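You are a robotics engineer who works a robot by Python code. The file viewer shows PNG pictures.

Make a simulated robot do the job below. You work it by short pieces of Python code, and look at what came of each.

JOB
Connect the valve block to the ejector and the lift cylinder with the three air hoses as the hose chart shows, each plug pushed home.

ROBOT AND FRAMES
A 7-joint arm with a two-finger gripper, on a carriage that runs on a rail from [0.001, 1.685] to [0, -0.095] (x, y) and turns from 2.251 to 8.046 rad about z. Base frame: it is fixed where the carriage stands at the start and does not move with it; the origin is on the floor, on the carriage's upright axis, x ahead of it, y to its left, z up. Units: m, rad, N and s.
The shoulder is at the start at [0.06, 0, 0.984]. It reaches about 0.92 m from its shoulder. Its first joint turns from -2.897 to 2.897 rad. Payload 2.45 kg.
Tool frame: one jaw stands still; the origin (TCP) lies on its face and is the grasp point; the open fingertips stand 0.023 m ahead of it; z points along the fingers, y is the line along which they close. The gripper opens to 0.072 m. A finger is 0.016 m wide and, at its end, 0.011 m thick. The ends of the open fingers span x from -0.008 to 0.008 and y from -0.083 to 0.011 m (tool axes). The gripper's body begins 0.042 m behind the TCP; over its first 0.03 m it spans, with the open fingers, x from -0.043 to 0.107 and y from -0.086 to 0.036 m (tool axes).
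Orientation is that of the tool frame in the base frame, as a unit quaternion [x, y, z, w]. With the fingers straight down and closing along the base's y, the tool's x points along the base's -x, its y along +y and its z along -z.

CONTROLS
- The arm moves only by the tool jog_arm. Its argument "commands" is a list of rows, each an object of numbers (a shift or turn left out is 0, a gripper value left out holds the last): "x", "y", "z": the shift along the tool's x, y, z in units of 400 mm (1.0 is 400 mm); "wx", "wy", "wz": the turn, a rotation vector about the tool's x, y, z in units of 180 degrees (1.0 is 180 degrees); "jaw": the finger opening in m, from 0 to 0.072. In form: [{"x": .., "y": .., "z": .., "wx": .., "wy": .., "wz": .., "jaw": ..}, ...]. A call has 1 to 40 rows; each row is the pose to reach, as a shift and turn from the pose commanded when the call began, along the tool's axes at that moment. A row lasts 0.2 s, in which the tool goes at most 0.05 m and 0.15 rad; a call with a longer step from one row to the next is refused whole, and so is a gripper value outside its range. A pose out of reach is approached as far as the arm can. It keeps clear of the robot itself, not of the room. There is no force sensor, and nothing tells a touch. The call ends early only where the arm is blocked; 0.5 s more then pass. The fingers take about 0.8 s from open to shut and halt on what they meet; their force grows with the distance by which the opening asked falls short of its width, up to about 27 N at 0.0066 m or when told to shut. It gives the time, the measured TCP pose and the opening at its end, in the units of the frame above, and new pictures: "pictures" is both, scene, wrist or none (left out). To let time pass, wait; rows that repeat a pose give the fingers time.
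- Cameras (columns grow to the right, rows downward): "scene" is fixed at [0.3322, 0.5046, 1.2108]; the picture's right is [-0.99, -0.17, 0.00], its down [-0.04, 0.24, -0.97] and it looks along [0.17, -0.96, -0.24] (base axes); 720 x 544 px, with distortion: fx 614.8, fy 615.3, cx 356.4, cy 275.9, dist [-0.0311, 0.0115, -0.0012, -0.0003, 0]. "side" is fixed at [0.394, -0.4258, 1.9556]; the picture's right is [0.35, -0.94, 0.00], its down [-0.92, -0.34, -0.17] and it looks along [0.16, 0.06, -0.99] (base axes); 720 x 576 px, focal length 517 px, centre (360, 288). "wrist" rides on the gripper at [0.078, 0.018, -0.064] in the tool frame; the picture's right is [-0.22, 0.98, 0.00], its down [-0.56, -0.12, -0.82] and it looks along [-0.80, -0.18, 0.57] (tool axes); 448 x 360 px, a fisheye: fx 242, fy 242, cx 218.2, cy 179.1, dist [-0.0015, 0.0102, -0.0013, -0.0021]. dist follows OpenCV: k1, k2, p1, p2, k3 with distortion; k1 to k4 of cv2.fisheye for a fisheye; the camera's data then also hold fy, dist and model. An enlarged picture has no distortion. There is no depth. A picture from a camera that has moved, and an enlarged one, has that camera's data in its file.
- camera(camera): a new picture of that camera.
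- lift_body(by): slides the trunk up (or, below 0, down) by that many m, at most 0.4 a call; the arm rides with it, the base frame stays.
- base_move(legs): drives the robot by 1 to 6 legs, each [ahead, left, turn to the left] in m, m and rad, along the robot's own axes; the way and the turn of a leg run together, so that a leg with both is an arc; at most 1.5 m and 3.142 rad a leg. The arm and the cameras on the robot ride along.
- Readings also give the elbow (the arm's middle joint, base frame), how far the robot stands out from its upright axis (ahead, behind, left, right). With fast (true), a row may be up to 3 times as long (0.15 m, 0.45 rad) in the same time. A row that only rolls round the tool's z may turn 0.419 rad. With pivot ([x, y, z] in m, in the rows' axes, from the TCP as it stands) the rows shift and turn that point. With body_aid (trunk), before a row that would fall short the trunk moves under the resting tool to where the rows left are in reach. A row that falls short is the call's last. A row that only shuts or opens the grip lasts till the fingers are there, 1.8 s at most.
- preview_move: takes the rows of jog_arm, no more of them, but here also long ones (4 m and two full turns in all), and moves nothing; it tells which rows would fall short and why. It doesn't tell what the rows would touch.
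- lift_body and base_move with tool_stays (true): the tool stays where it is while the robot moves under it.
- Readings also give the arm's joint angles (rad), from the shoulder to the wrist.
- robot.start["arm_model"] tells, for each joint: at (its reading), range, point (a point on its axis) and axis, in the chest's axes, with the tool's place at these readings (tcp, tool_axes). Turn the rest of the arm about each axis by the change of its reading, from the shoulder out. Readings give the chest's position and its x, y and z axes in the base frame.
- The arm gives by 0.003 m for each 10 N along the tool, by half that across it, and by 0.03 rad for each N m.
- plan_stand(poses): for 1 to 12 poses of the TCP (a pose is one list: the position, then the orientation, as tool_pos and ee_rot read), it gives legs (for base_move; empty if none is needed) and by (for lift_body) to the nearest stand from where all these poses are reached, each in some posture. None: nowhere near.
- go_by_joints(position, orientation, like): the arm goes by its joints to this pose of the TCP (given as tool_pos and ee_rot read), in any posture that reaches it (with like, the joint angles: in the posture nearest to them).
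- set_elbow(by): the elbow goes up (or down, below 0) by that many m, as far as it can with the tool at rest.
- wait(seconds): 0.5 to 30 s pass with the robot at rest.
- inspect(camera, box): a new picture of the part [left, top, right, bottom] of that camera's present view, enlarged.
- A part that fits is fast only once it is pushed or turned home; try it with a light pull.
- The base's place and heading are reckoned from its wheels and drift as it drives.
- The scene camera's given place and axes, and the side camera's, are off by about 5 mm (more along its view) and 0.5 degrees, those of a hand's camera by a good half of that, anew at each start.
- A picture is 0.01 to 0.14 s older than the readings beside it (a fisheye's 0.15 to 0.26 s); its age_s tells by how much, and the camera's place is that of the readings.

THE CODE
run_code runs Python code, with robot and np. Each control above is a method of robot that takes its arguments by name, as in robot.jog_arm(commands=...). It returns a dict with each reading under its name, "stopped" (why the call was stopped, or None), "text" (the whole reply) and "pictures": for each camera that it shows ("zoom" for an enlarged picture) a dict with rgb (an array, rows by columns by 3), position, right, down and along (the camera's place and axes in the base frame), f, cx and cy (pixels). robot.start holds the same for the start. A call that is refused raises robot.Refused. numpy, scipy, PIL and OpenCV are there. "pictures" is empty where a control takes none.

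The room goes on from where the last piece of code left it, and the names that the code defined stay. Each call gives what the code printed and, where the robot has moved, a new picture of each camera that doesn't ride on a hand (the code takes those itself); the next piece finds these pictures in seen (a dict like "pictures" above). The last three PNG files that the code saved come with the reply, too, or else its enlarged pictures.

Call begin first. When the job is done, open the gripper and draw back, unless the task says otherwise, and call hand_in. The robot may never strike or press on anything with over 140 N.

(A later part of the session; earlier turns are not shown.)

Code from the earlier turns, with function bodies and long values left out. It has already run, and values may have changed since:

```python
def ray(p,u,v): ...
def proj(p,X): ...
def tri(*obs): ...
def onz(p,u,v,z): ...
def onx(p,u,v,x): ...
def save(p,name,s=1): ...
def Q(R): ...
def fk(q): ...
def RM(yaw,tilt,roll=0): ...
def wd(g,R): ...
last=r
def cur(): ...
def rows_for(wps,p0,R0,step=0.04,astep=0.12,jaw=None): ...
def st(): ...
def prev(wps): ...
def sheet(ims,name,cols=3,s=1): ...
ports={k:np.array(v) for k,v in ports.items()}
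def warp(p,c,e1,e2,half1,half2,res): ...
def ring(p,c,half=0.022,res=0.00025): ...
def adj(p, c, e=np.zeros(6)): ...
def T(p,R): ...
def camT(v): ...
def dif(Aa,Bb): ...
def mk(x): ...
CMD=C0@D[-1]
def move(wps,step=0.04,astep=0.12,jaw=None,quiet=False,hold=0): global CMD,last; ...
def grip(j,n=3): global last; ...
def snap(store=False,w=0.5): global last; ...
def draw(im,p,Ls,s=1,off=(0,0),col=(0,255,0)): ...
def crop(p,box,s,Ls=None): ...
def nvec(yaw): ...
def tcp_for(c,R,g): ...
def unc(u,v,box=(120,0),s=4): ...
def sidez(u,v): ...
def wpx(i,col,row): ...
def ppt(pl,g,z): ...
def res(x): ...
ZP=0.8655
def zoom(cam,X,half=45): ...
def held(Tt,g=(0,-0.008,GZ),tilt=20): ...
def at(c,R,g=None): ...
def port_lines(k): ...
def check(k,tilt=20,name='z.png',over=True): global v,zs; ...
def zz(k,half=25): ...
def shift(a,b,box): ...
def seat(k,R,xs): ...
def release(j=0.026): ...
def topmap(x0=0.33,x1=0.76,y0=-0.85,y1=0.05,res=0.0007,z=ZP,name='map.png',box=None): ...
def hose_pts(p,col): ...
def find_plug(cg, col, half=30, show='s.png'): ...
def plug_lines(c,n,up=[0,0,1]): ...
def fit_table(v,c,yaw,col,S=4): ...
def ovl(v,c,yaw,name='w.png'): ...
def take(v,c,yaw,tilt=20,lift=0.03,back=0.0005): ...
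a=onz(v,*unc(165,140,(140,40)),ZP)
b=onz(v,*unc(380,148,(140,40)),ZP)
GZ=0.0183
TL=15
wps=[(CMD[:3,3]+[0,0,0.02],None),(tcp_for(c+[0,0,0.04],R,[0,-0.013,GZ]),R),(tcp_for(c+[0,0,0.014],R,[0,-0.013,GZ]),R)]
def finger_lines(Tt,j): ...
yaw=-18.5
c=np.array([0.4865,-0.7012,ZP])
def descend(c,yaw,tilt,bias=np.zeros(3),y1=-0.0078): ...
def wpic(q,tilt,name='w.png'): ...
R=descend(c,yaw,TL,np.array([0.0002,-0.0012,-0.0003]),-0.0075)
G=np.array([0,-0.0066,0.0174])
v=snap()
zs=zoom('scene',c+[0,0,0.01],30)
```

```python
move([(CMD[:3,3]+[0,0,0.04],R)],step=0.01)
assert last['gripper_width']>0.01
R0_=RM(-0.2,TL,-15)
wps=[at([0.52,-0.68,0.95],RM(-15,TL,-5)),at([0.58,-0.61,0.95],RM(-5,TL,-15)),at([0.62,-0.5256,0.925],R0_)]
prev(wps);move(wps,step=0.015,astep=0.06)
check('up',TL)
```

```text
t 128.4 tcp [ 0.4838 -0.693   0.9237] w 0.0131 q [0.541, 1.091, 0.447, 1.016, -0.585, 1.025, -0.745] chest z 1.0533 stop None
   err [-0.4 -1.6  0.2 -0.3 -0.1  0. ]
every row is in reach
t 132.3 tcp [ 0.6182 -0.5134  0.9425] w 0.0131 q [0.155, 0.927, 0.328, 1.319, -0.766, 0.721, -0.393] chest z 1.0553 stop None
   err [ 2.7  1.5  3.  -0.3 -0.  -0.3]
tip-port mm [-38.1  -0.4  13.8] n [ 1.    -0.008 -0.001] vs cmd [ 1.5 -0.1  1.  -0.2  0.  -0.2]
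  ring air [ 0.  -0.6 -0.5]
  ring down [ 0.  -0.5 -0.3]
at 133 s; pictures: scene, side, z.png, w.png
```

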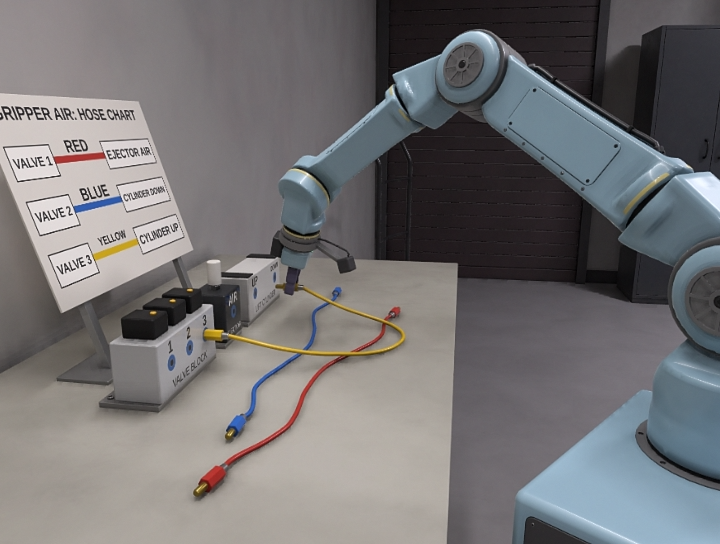

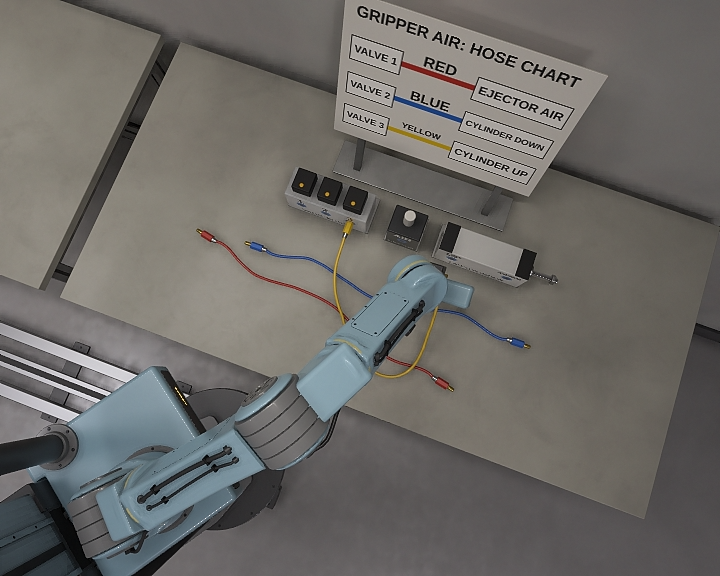

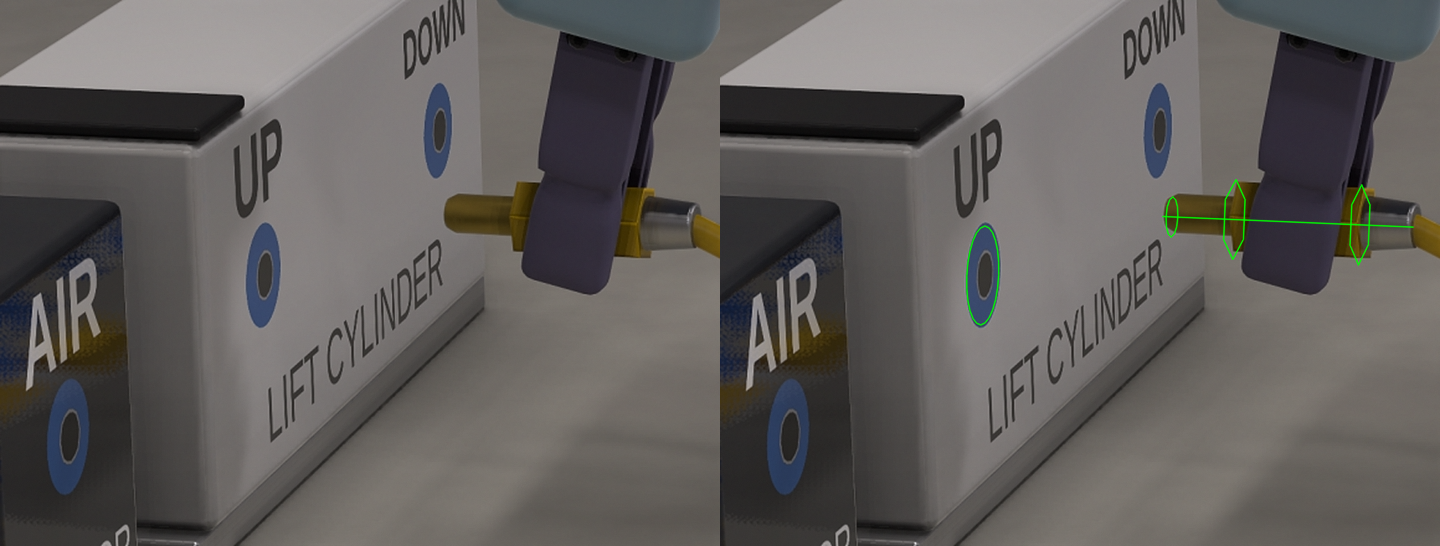

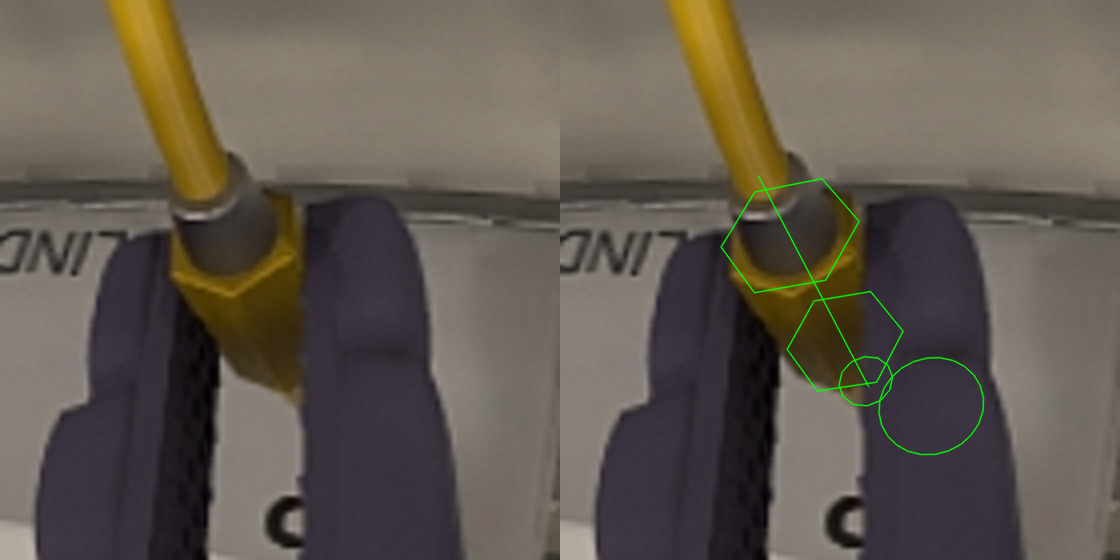

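```python
off=np.array([0,0,-0.001])
move([at(ports['up']+off+[-0.045,0,0],R0_),at(ports['up']+off+[-0.033,0,0],R0_)],step=0.008)
check('up',TL)
```

```text
t 134.5 tcp [ 0.6512 -0.5143  0.9256] w 0.0131 q [0.106, 1.019, 0.325, 1.162, -0.771, 0.794, -0.431] chest z 1.0553 stop None
   err [ 1.1  0.6 -0.2 -0.1 -0.  -0.3]
tip-port mm [-3.7 -1.6 -1.5] n [ 1.    -0.007  0.   ] vs cmd [ 1.3 -1.4 -0.6 -0.1 -0.  -0.2]
  ring air [ 0.  -1.3  0.3]
  ring down [ 0.   0.3 -0.2]
at 135 s; pictures: scene, side, z.png, w.png
```

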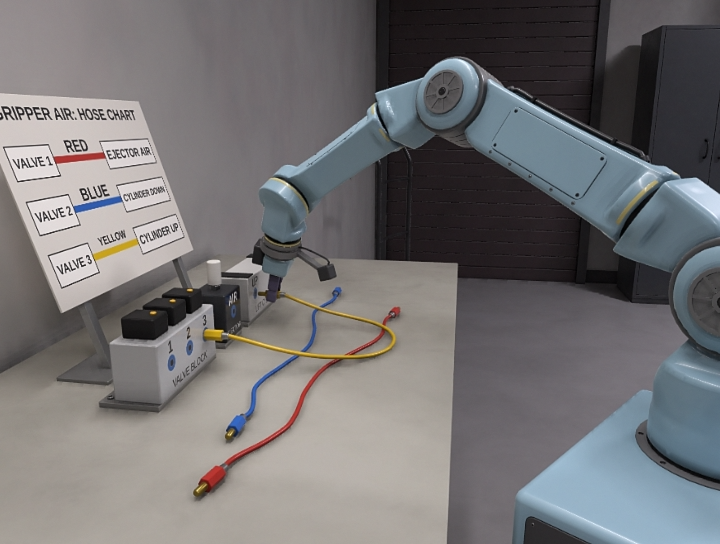

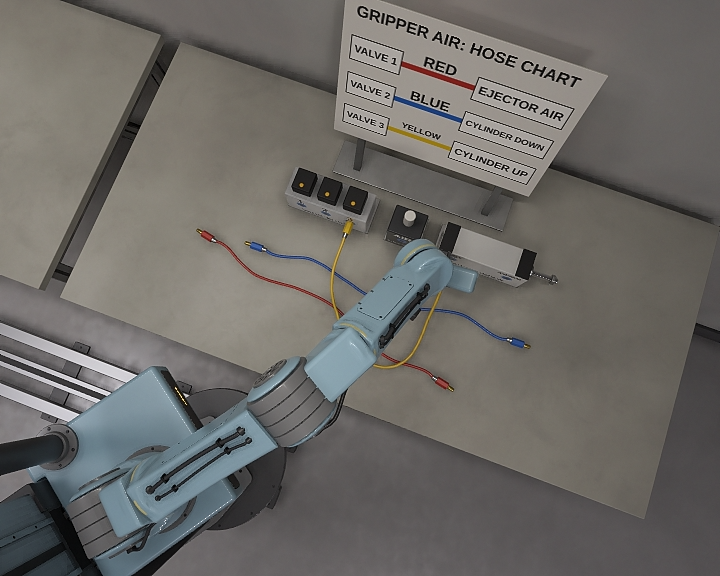

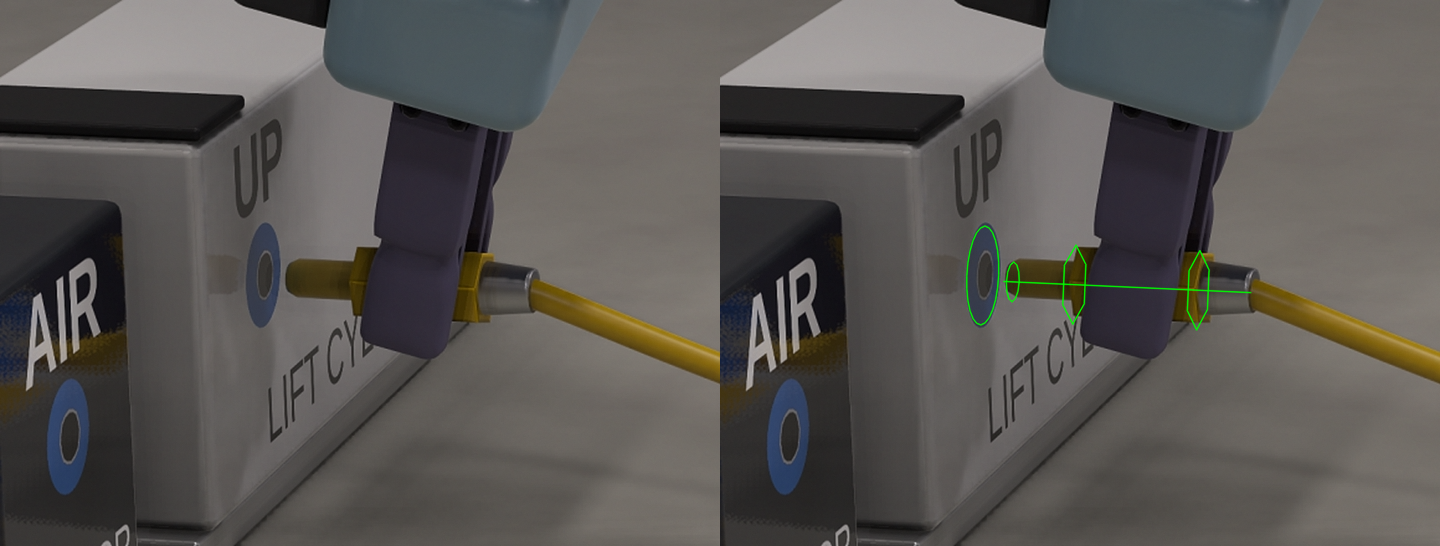

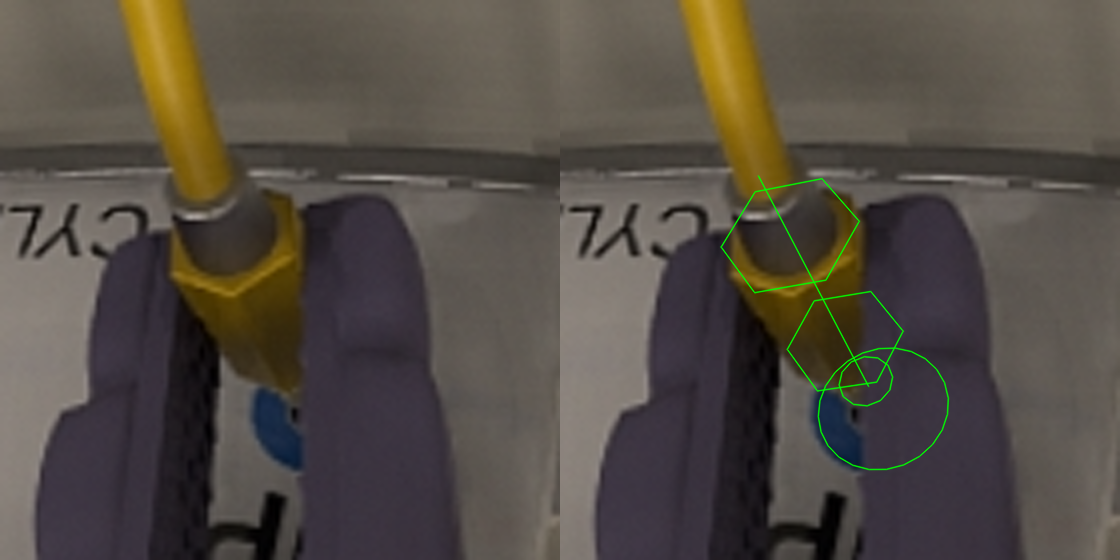

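```python
off=np.array([0,0.0004,-0.0006])
move([at(ports['up']+off+[-0.031,0,0],R0_),at(ports['up']+off+[-0.020,0,0],R0_)],step=0.002)
check('up',TL)
```

```text
t 136.9 tcp [ 0.6631 -0.5143  0.9256] w 0.0131 q [0.089, 1.047, 0.325, 1.096, -0.771, 0.841, -0.459] chest z 1.0552 stop None
   err [ 0.   0.2 -0.6 -0.1  0.2 -0.3]
tip-port mm [ 8.8 -0.3 -0.7] n [ 1.    -0.008 -0.004] vs cmd [ 1.  -0.4 -0.  -0.1  0.2 -0.3]
  ring down [0.  2.6 0.7]
at 137 s; pictures: scene, side, z.png, w.png
```

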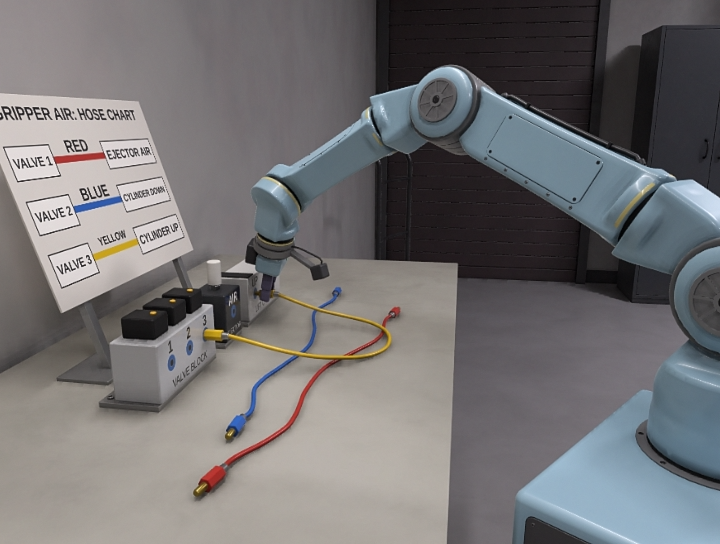

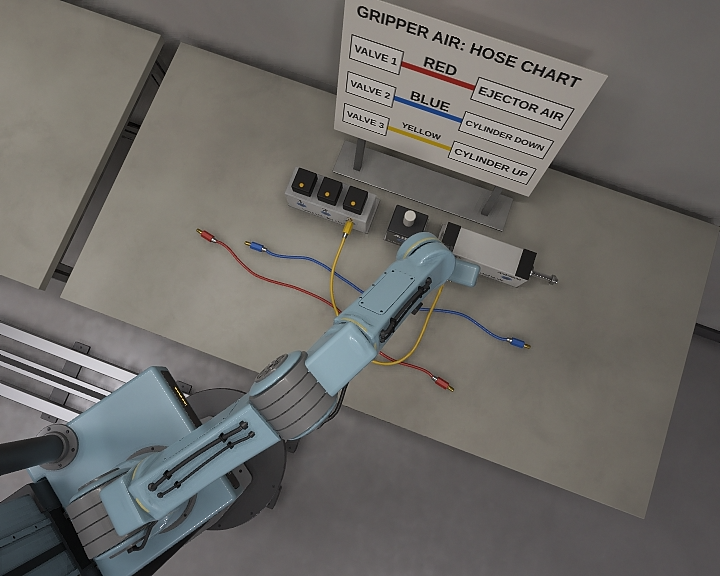

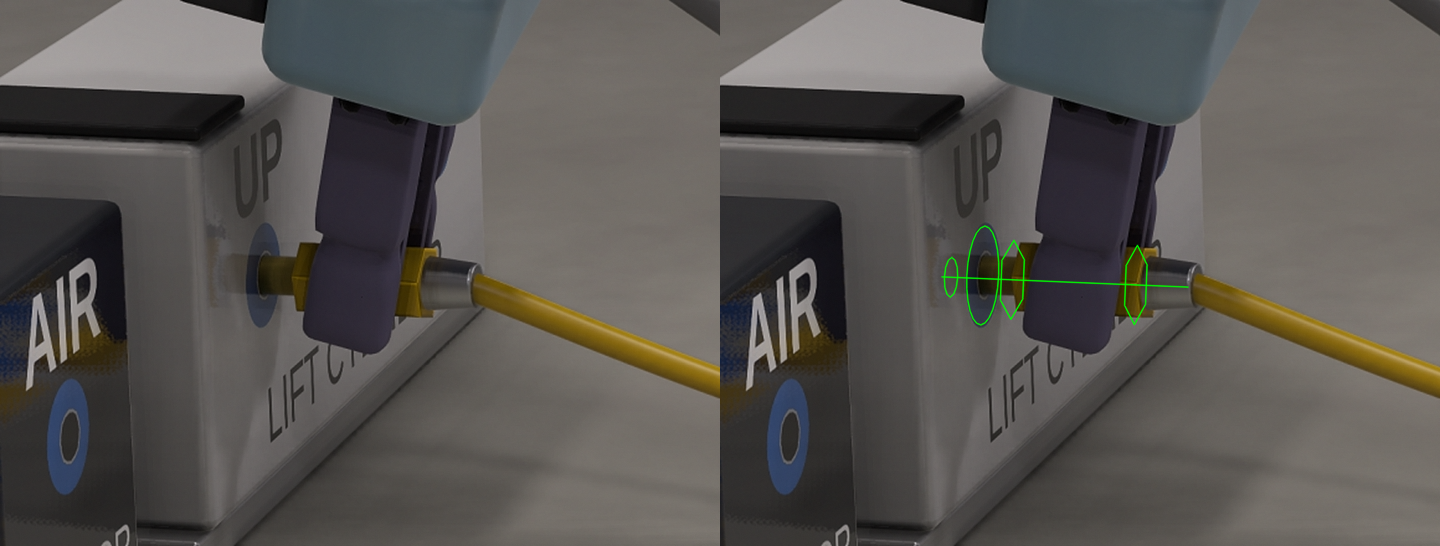

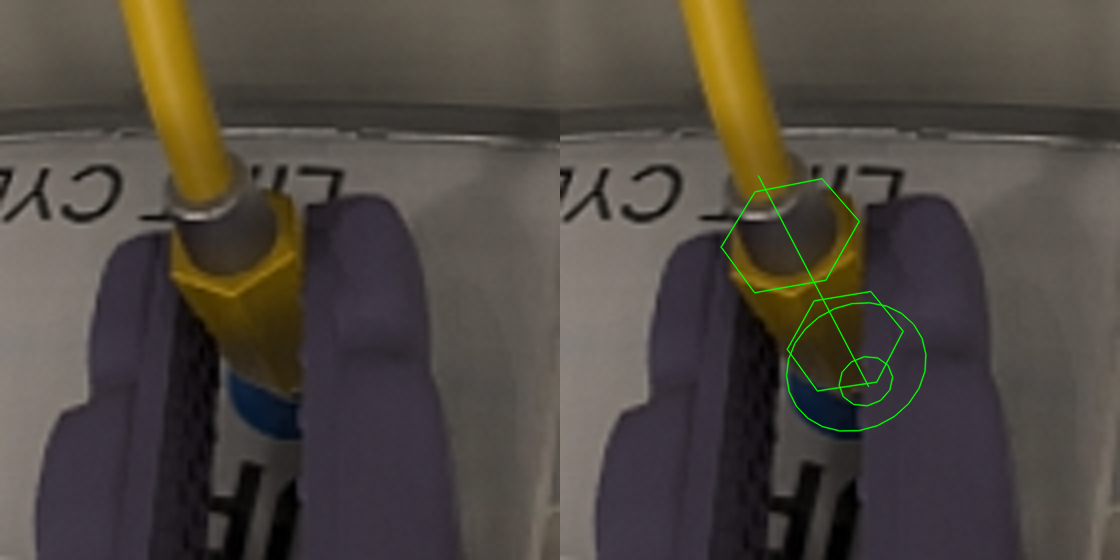

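```python
o=seat('up',R0_,[-0.012,-0.008,-0.006,-0.0155,-0.007,-0.012])
sheet([q['rgb'] for q in (o[2],o[-1])],'z.png',2)
```

```text
cmd x -0.012 give mm [-3.8 -0.5  0.3] plug moved in mm 0.0 down 0.0 1.0 jaw 0.0131
cmd x -0.008 give mm [-4.   0.4  0.3] plug moved in mm 4.11 down -0.13 0.89 jaw 0.0131
cmd x -0.006 give mm [-4.1 -1.5 -0.5] plug moved in mm 4.11 down -0.26 0.89 jaw 0.0131
cmd x -0.0155 give mm [ 2.9 -0.1 -0.1] plug moved in mm 3.73 down 0.26 0.9 jaw 0.0131
cmd x -0.007 give mm [-4.5 -0.9  0.6] plug moved in mm 4.11 down -0.13 0.89 jaw 0.0131
cmd x -0.012 give mm [ 1.1 -1.4  0.2] plug moved in mm 3.98 down 0.0 0.9 jaw 0.0131
at 147 s; pictures: scene, side, z.png
```

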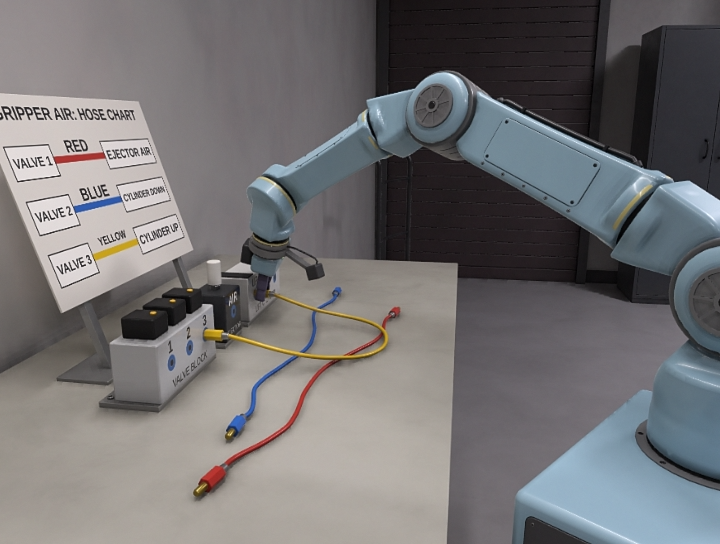

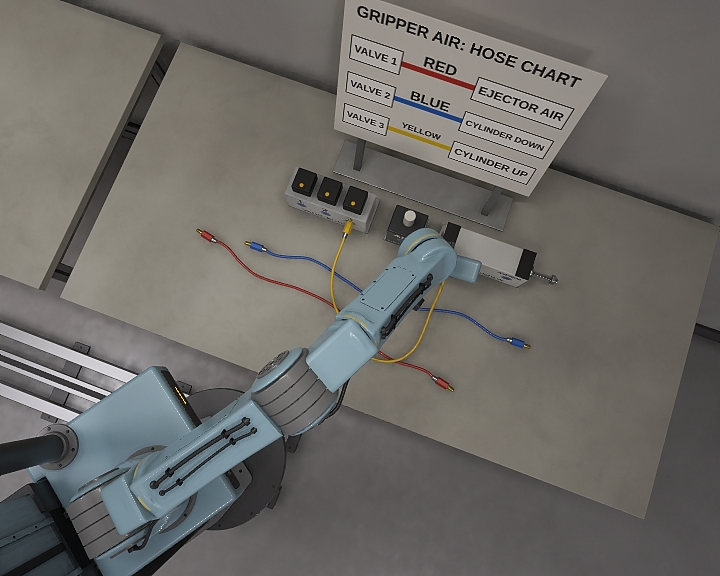

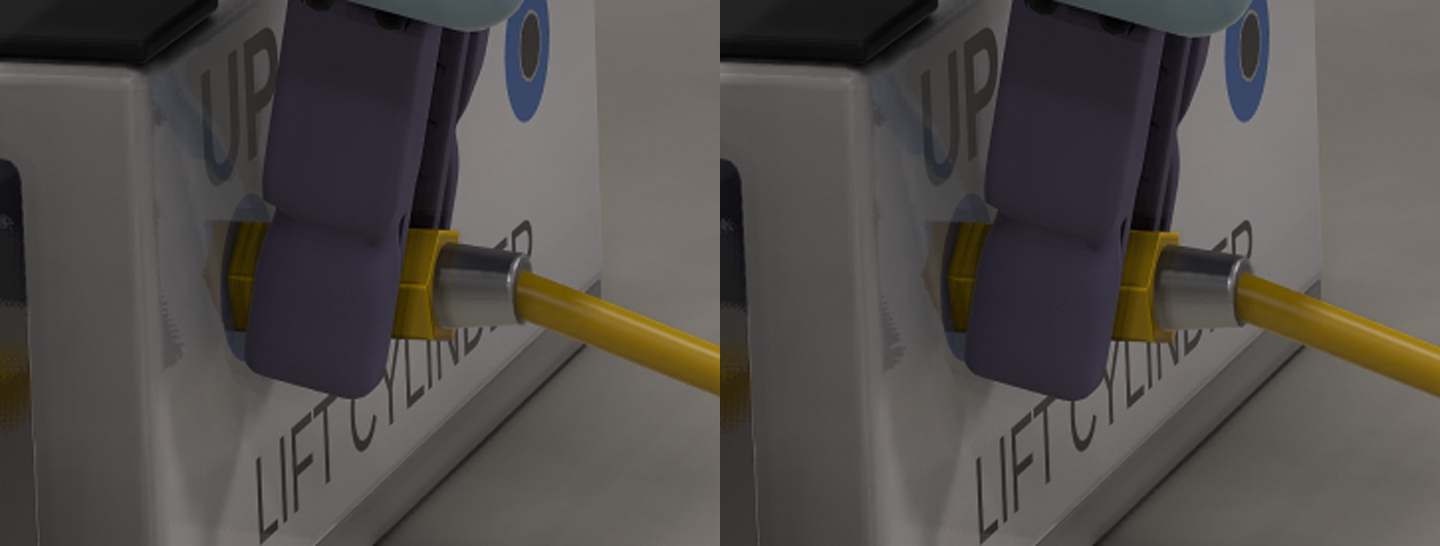

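```python
release()
move([([0.58,-0.42,1.03],RM(10,15)),([0.54,-0.30,1.04],RM(30,15))])
sheet([zz('up')['rgb'],zz('v3')['rgb']],'z.png',2)
c,yaw,p=find_plug([0.5786,-0.1244,ZP],'b')
c=np.array([0.5786,-0.1244,ZP]);yaw=90
R=RM(yaw,TL);grip(0.03,2)
move([(tcp_for(c+[0,0,0.11],R,[0,-0.013,GZ]),R),(tcp_for(c+[0,0,0.016],R,[0,-0.013,GZ]),R)],step=0.03)
v=snap();print(dif(v['T'],CMD));c,yaw=fit_table(v,c,yaw,'b');ovl(v,c,yaw);print(yaw)
```

```text
jaw 0.0256 None
t 149.8 tcp [ 0.6492 -0.4982  0.9718] w 0.0256 q [0.094, 0.93, 0.33, 1.199, -0.75, 0.852, -0.454] chest z 1.0558 stop None
   err [ 1.  -0.1  0.  -0.   0.  -0.2]
t 151.7 tcp [ 0.5383 -0.2991  1.0417] w 0.0256 q [0.354, 0.59, 0.778, 1.806, -0.541, 0.846, -0.829] chest z 1.0544 stop None
   err [-1.7  0.9  1.7 -0.1 -0.1 -0.1]
side: centre [ 0.579  -0.1232  0.8655] yaw 90.0 or -90.0 size 26.4 15.2
jaw 0.0296 None
t 155.3 tcp [ 0.5666 -0.1289  0.8985] w 0.0296 q [0.045, 0.955, 0.853, 1.791, -0.85, 0.841, -1.344] chest z 1.0546 stop None
   err [ 1.   0.2 -0.7  0.   0.1 -0.2]
[ 0.2455  1.3042 -0.4448  0.0017 -0.0875 -0.0507]
fit along,left,yaw [ 0.79 -1.37  1.95] [ 0.5799 -0.1236  0.8655]
91.95297135893512
at 156 s; pictures: scene, side, z.png, w.png
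```

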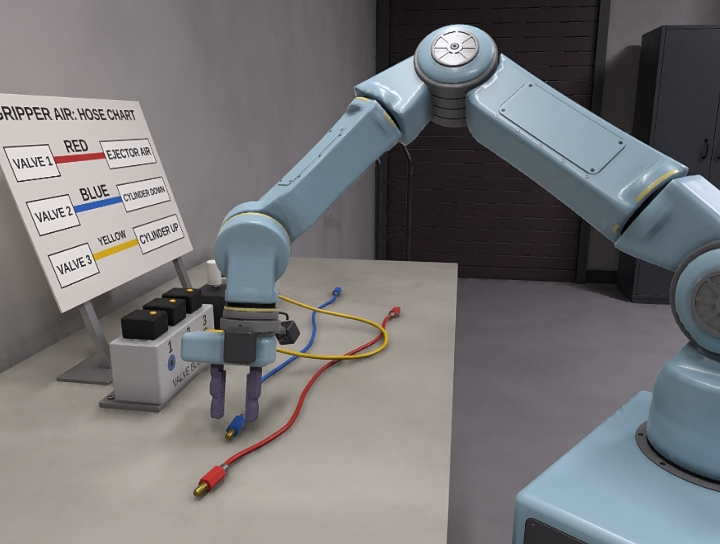

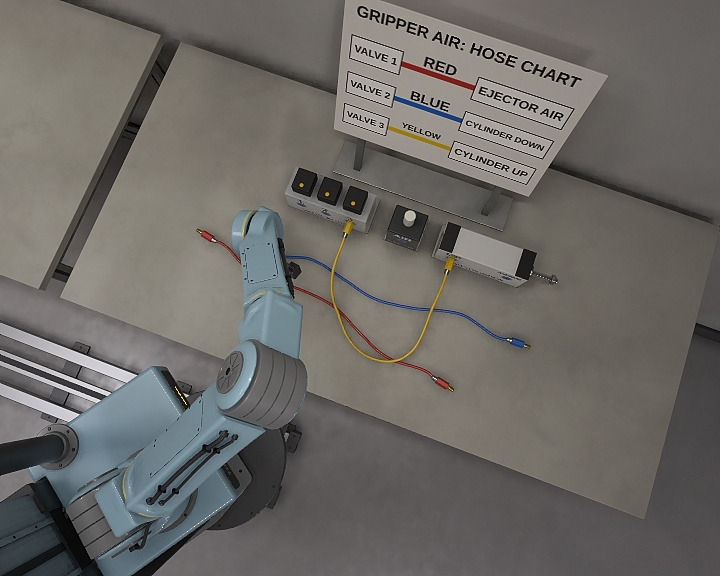

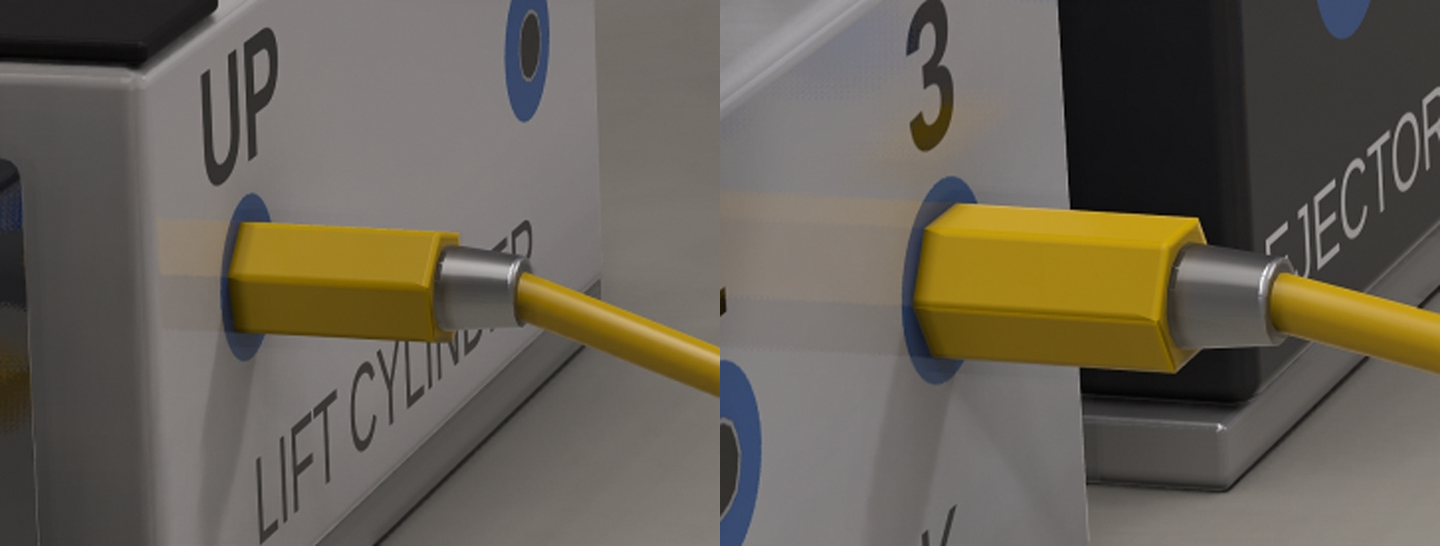

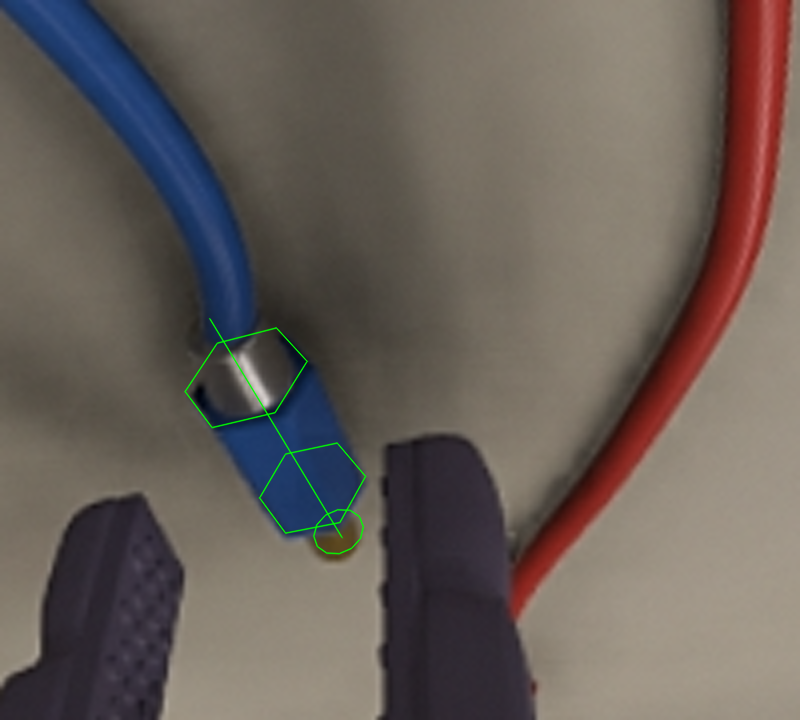

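```python
yaw=90.5;c=np.array([0.5793,-0.1242,ZP])
R=descend(c,yaw,TL,np.array([0.0003,0.0005,-0.0002]),-0.008)
grip(0.018,2);grip(0.0,3)
G=np.array([0,-0.0072,0.0184])
v=snap();wpic(v,TL)
move([(CMD[:3,3]+[0,0.003,0.006],R),at([0.612,-0.06,ZP+0.006],R),at([0.618,-0.025,ZP+0.006],R),at([0.618,-0.025,ZP+0.0007],R)],step=0.01)
topmap()
```

```text
t 157.3 tcp [ 0.5709 -0.1294  0.885 ] w 0.0296 q [0.031, 0.984, 0.834, 1.77, -0.862, 0.831, -1.353] chest z 1.0546 stop None
   err [-0.1  0.1  1.6  0.   0.  -0.1]
jaw 0.0182 None
jaw 0.0144 None
t 162.9 tcp [ 0.6117 -0.0282  0.8852] w 0.0144 q [-0.201, 1.042, 0.822, 1.606, -0.874, 0.883, -1.23] chest z 1.0549 stop None
   err [ 0.9  1.6  1.2 -0.  -0.1 -0. ]
at 163 s; pictures: scene, side, w.png, map.png
```

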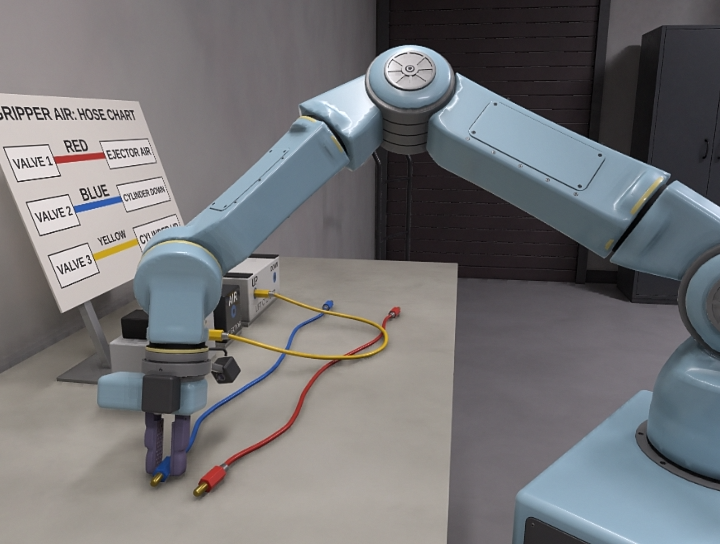

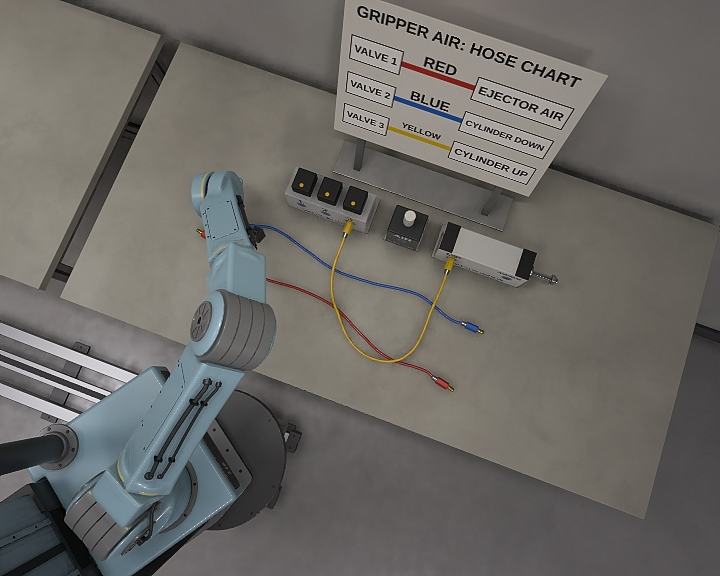

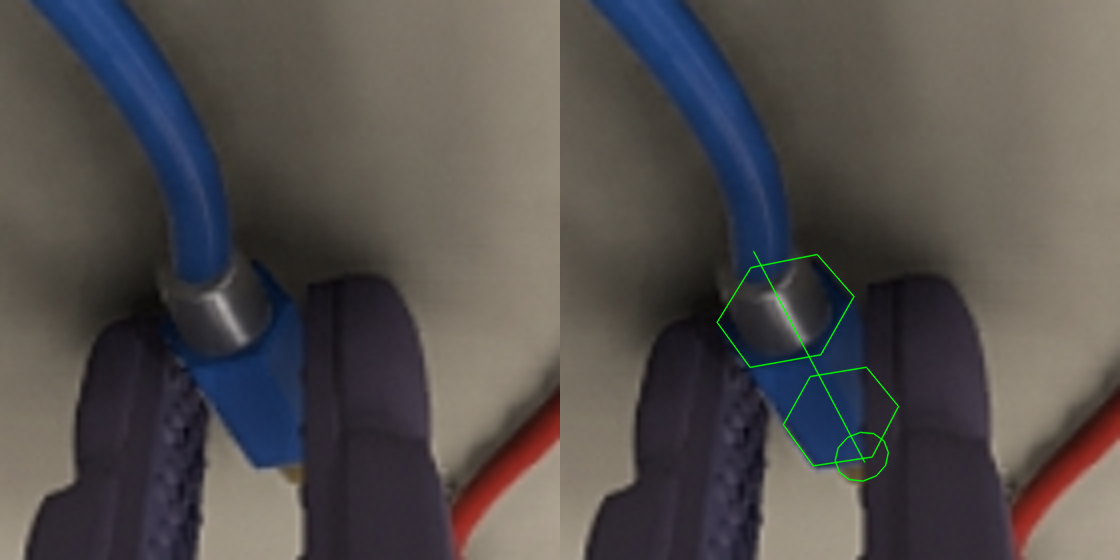

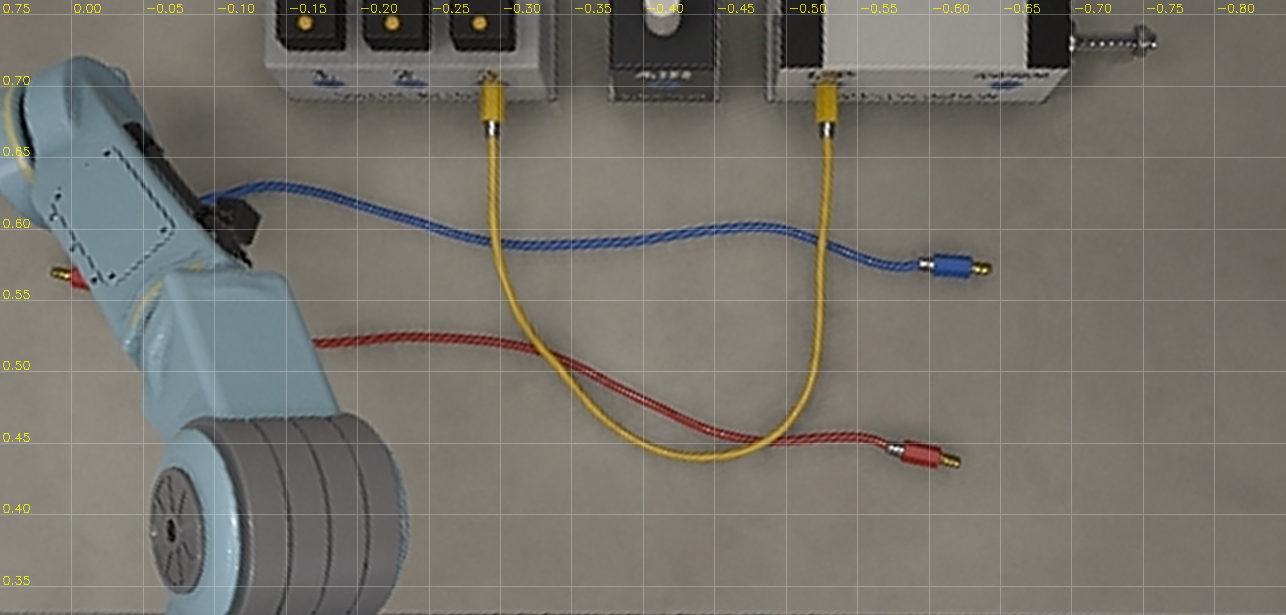

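```python
release(0.03)
move([([0.56,-0.12,1.03],RM(60,15)),([0.52,-0.28,1.05],RM(0,15))])
c,yaw,p=find_plug([0.574,-0.616,ZP],'b')
if yaw>0: yaw-=180
c=c+[0.0005,0.0005,0]
R=RM(yaw,TL)
wps=[([0.55,-0.5,1.03],RM(-50,15)),(tcp_for(c+[0,0,0.09],R,[0,-0.013,GZ]),R),(tcp_for(c+[0,0,0.016],R,[0,-0.013,GZ]),R)]
prev(wps);move(wps,step=0.03)
v=snap();print(dif(v['T'],CMD));c,yaw2=fit_table(v,c,yaw,'b');ovl(v,c,yaw2);print(yaw,yaw2)
print('plug in tool',(np.linalg.inv(v['T'])@np.r_[c,1])[:3]*1000)
zs=zoom('scene',c+[0,0,0.02],45);sheet([zs['rgb'],draw(zs['rgb'].copy(),zs,plug_lines(c,nvec(yaw))+finger_lines(v['T'],0.03))],'z.png',2)
```

```text
jaw 0.0297 None
t 165.9 tcp [ 0.5968 -0.0421  0.9318] w 0.0297 q [-0.134, 0.944, 0.874, 1.665, -0.834, 0.937, -1.271] chest z 1.0548 stop None
   err [-0.2  0.7 -0.5  0.1 -0.1 -0. ]
t 169.2 tcp [ 0.5195 -0.2812  1.0505] w 0.0297 q [0.195, 0.435, 0.581, 1.934, -0.466, 0.696, -0.246] chest z 1.0544 stop None
   err [-0.5 -1.2  0.5  0.1 -0.1 -0.2]
side: centre [ 0.5734 -0.6179  0.8655] yaw -94.3 or 85.7 size 26.4 15.4
every row is in reach
t 173.3 tcp [ 0.5878 -0.6146  0.8989] w 0.0297 q [0.056, 1.178, -0.07, 0.819, -0.501, 1.18, 0.728] chest z 1.0534 stop None
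   err [ 0.6 -0.9 -0.3  0.1  0.2 -0. ]
[ 2.3124 -3.3096  1.2558  0.1156  0.272   0.0537]
fit along,left,yaw [2.86 1.27 1.76] [ 0.575  -0.6203  0.8655]
-94.33231353759767 -92.57342359836962
plug in tool [  4.7332 -14.0332  34.96  ]
at 174 s; pictures: scene, side, w.png, z.png
```

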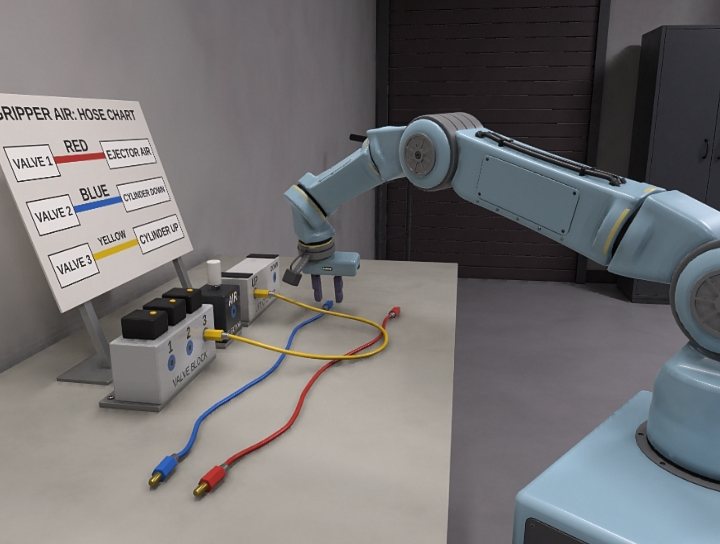

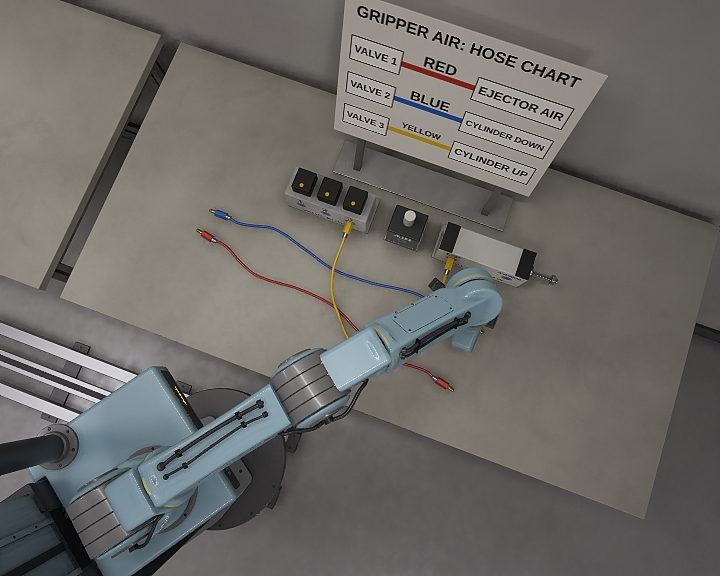

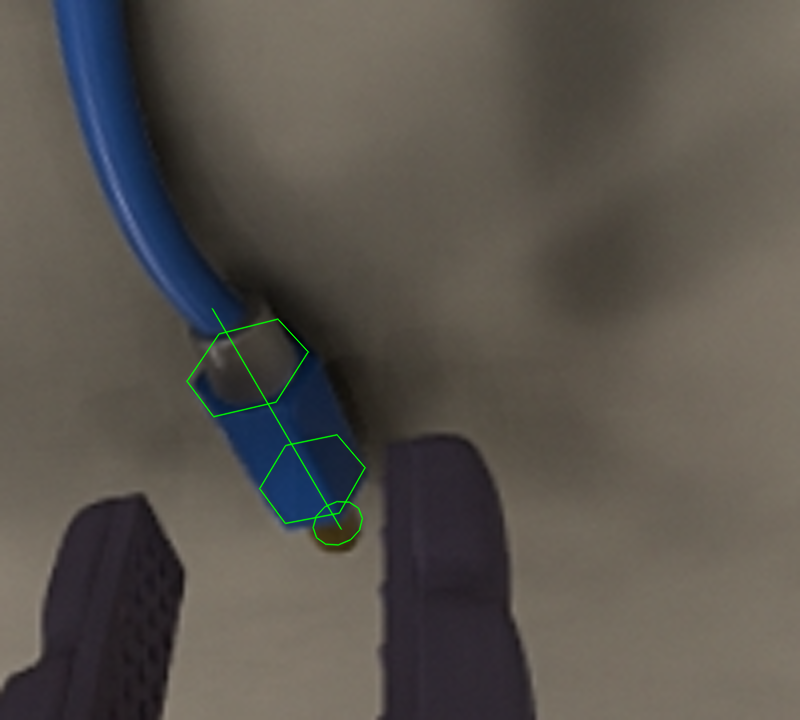

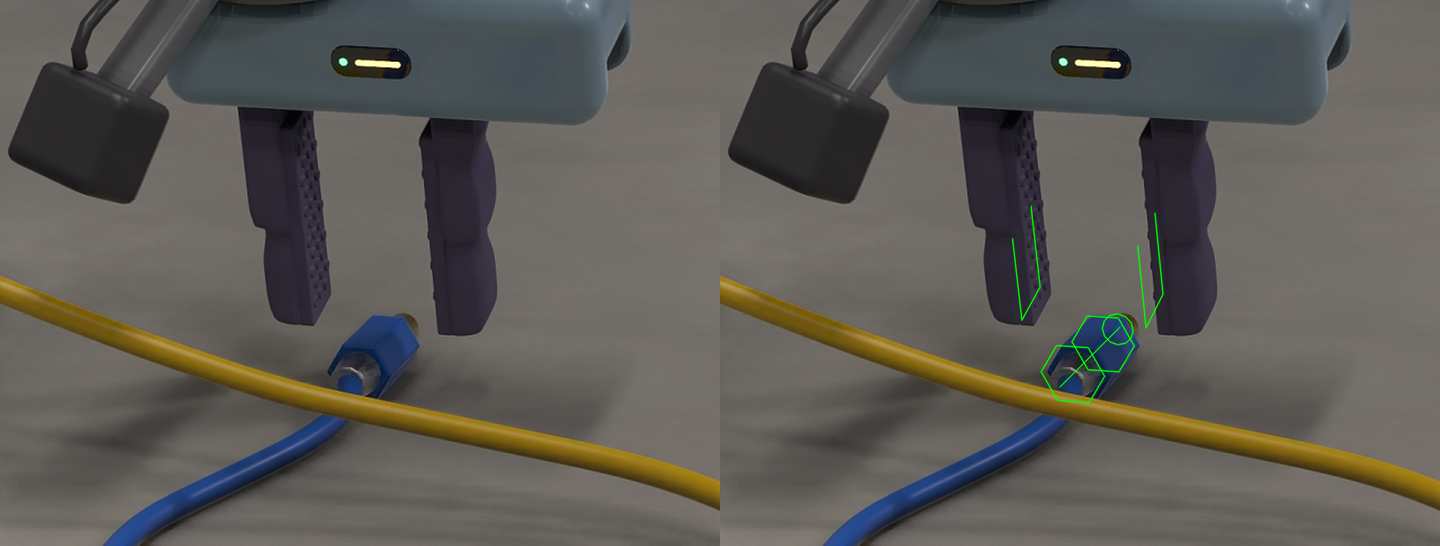

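```python
yaw=-93.5
R=descend(c,yaw,TL,np.array([0.0020,-0.0040,0.0003]),-0.008)
grip(0.018,2);grip(0.0,3)
v=snap();print(dif(v['T'],CMD));wpic(v,TL)
zs=zoom('scene',c+[0,0,0.02],45);save(zs,'z.png')
```

```text
t 175.4 tcp [ 0.5818 -0.6114  0.8846] w 0.0287 q [0.059, 1.168, -0.063, 0.892, -0.485, 1.098, 0.752] chest z 1.0534 stop None
   err [ 0.5  0.7  1.7  0.1 -0.2  0.1]
jaw 0.018 None
jaw 0.0143 None
[ 1.1009 -1.2948  1.1098  0.0867  0.0557  0.173 ]
at 178 s; pictures: scene, side, w.png, z.png
```

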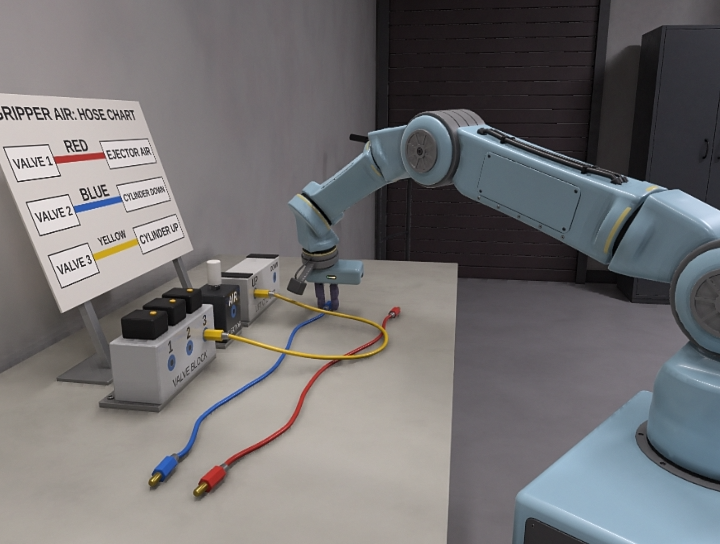

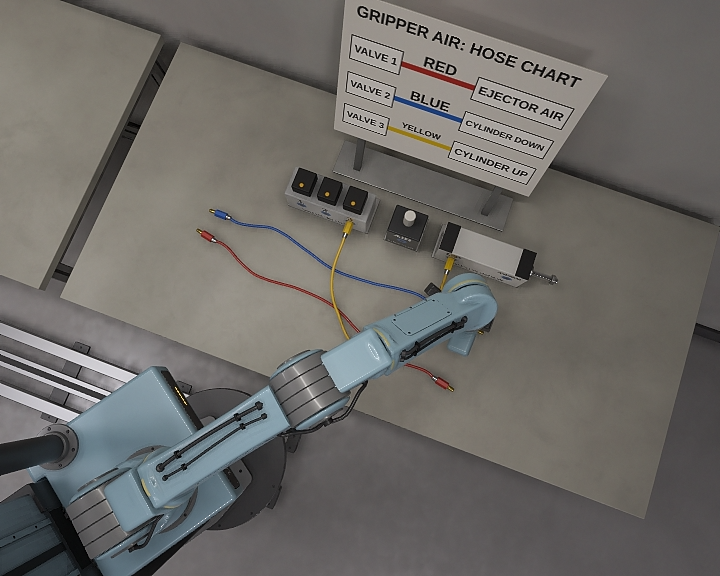

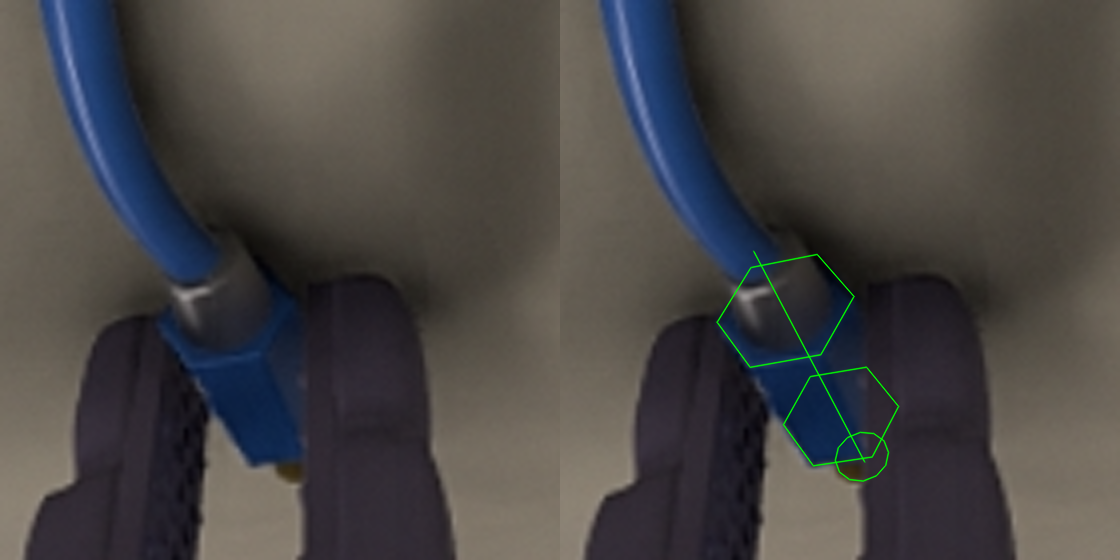

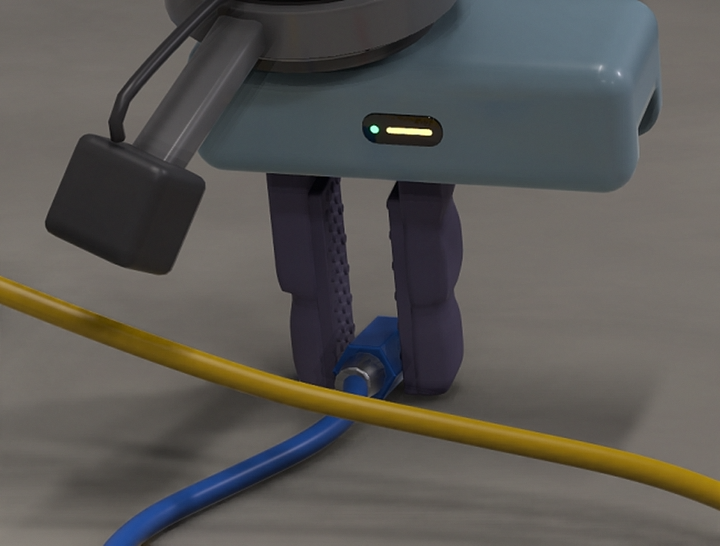

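```python
move([(CMD[:3,3]+[0,-0.003,0.02],R)],step=0.007)
assert last['gripper_width']>0.01
R0_=RM(-0.2,TL,-30)
wps=[at([0.57,-0.65,0.90],RM(-50,TL,-5)),at([0.59,-0.65,0.912],RM(-15,TL,-20)),at([0.62,-0.6452,0.9125],R0_)]
prev(wps+[at(ports['down']+[-0.004,0,0],R0_)]);move(wps,step=0.012,astep=0.07)
check('down',TL)
```

```text
t 178.8 tcp [ 0.5814 -0.6151  0.9048] w 0.0143 q [0.063, 1.15, -0.066, 0.873, -0.49, 1.141, 0.721] chest z 1.0534 stop None
   err [ 0.1 -0.   1.9  0.2 -0.1  0.1]
every row is in reach
t 184.4 tcp [ 0.6161 -0.6299  0.925 ] w 0.0143 q [0.148, 1.065, 0.166, 1.086, -0.873, 0.635, -0.41] chest z 1.0551 stop None
   err [ 0.8  0.2  0.7 -0.2  0.1  0.1]
tip-port mm [-38.5  -2.2   0.6] n [ 1.    -0.004 -0.   ] vs cmd [ 0.4 -2.   0.6 -0.2  0.  -0. ]
at 185 s; pictures: scene, side, z.png, w.png
```

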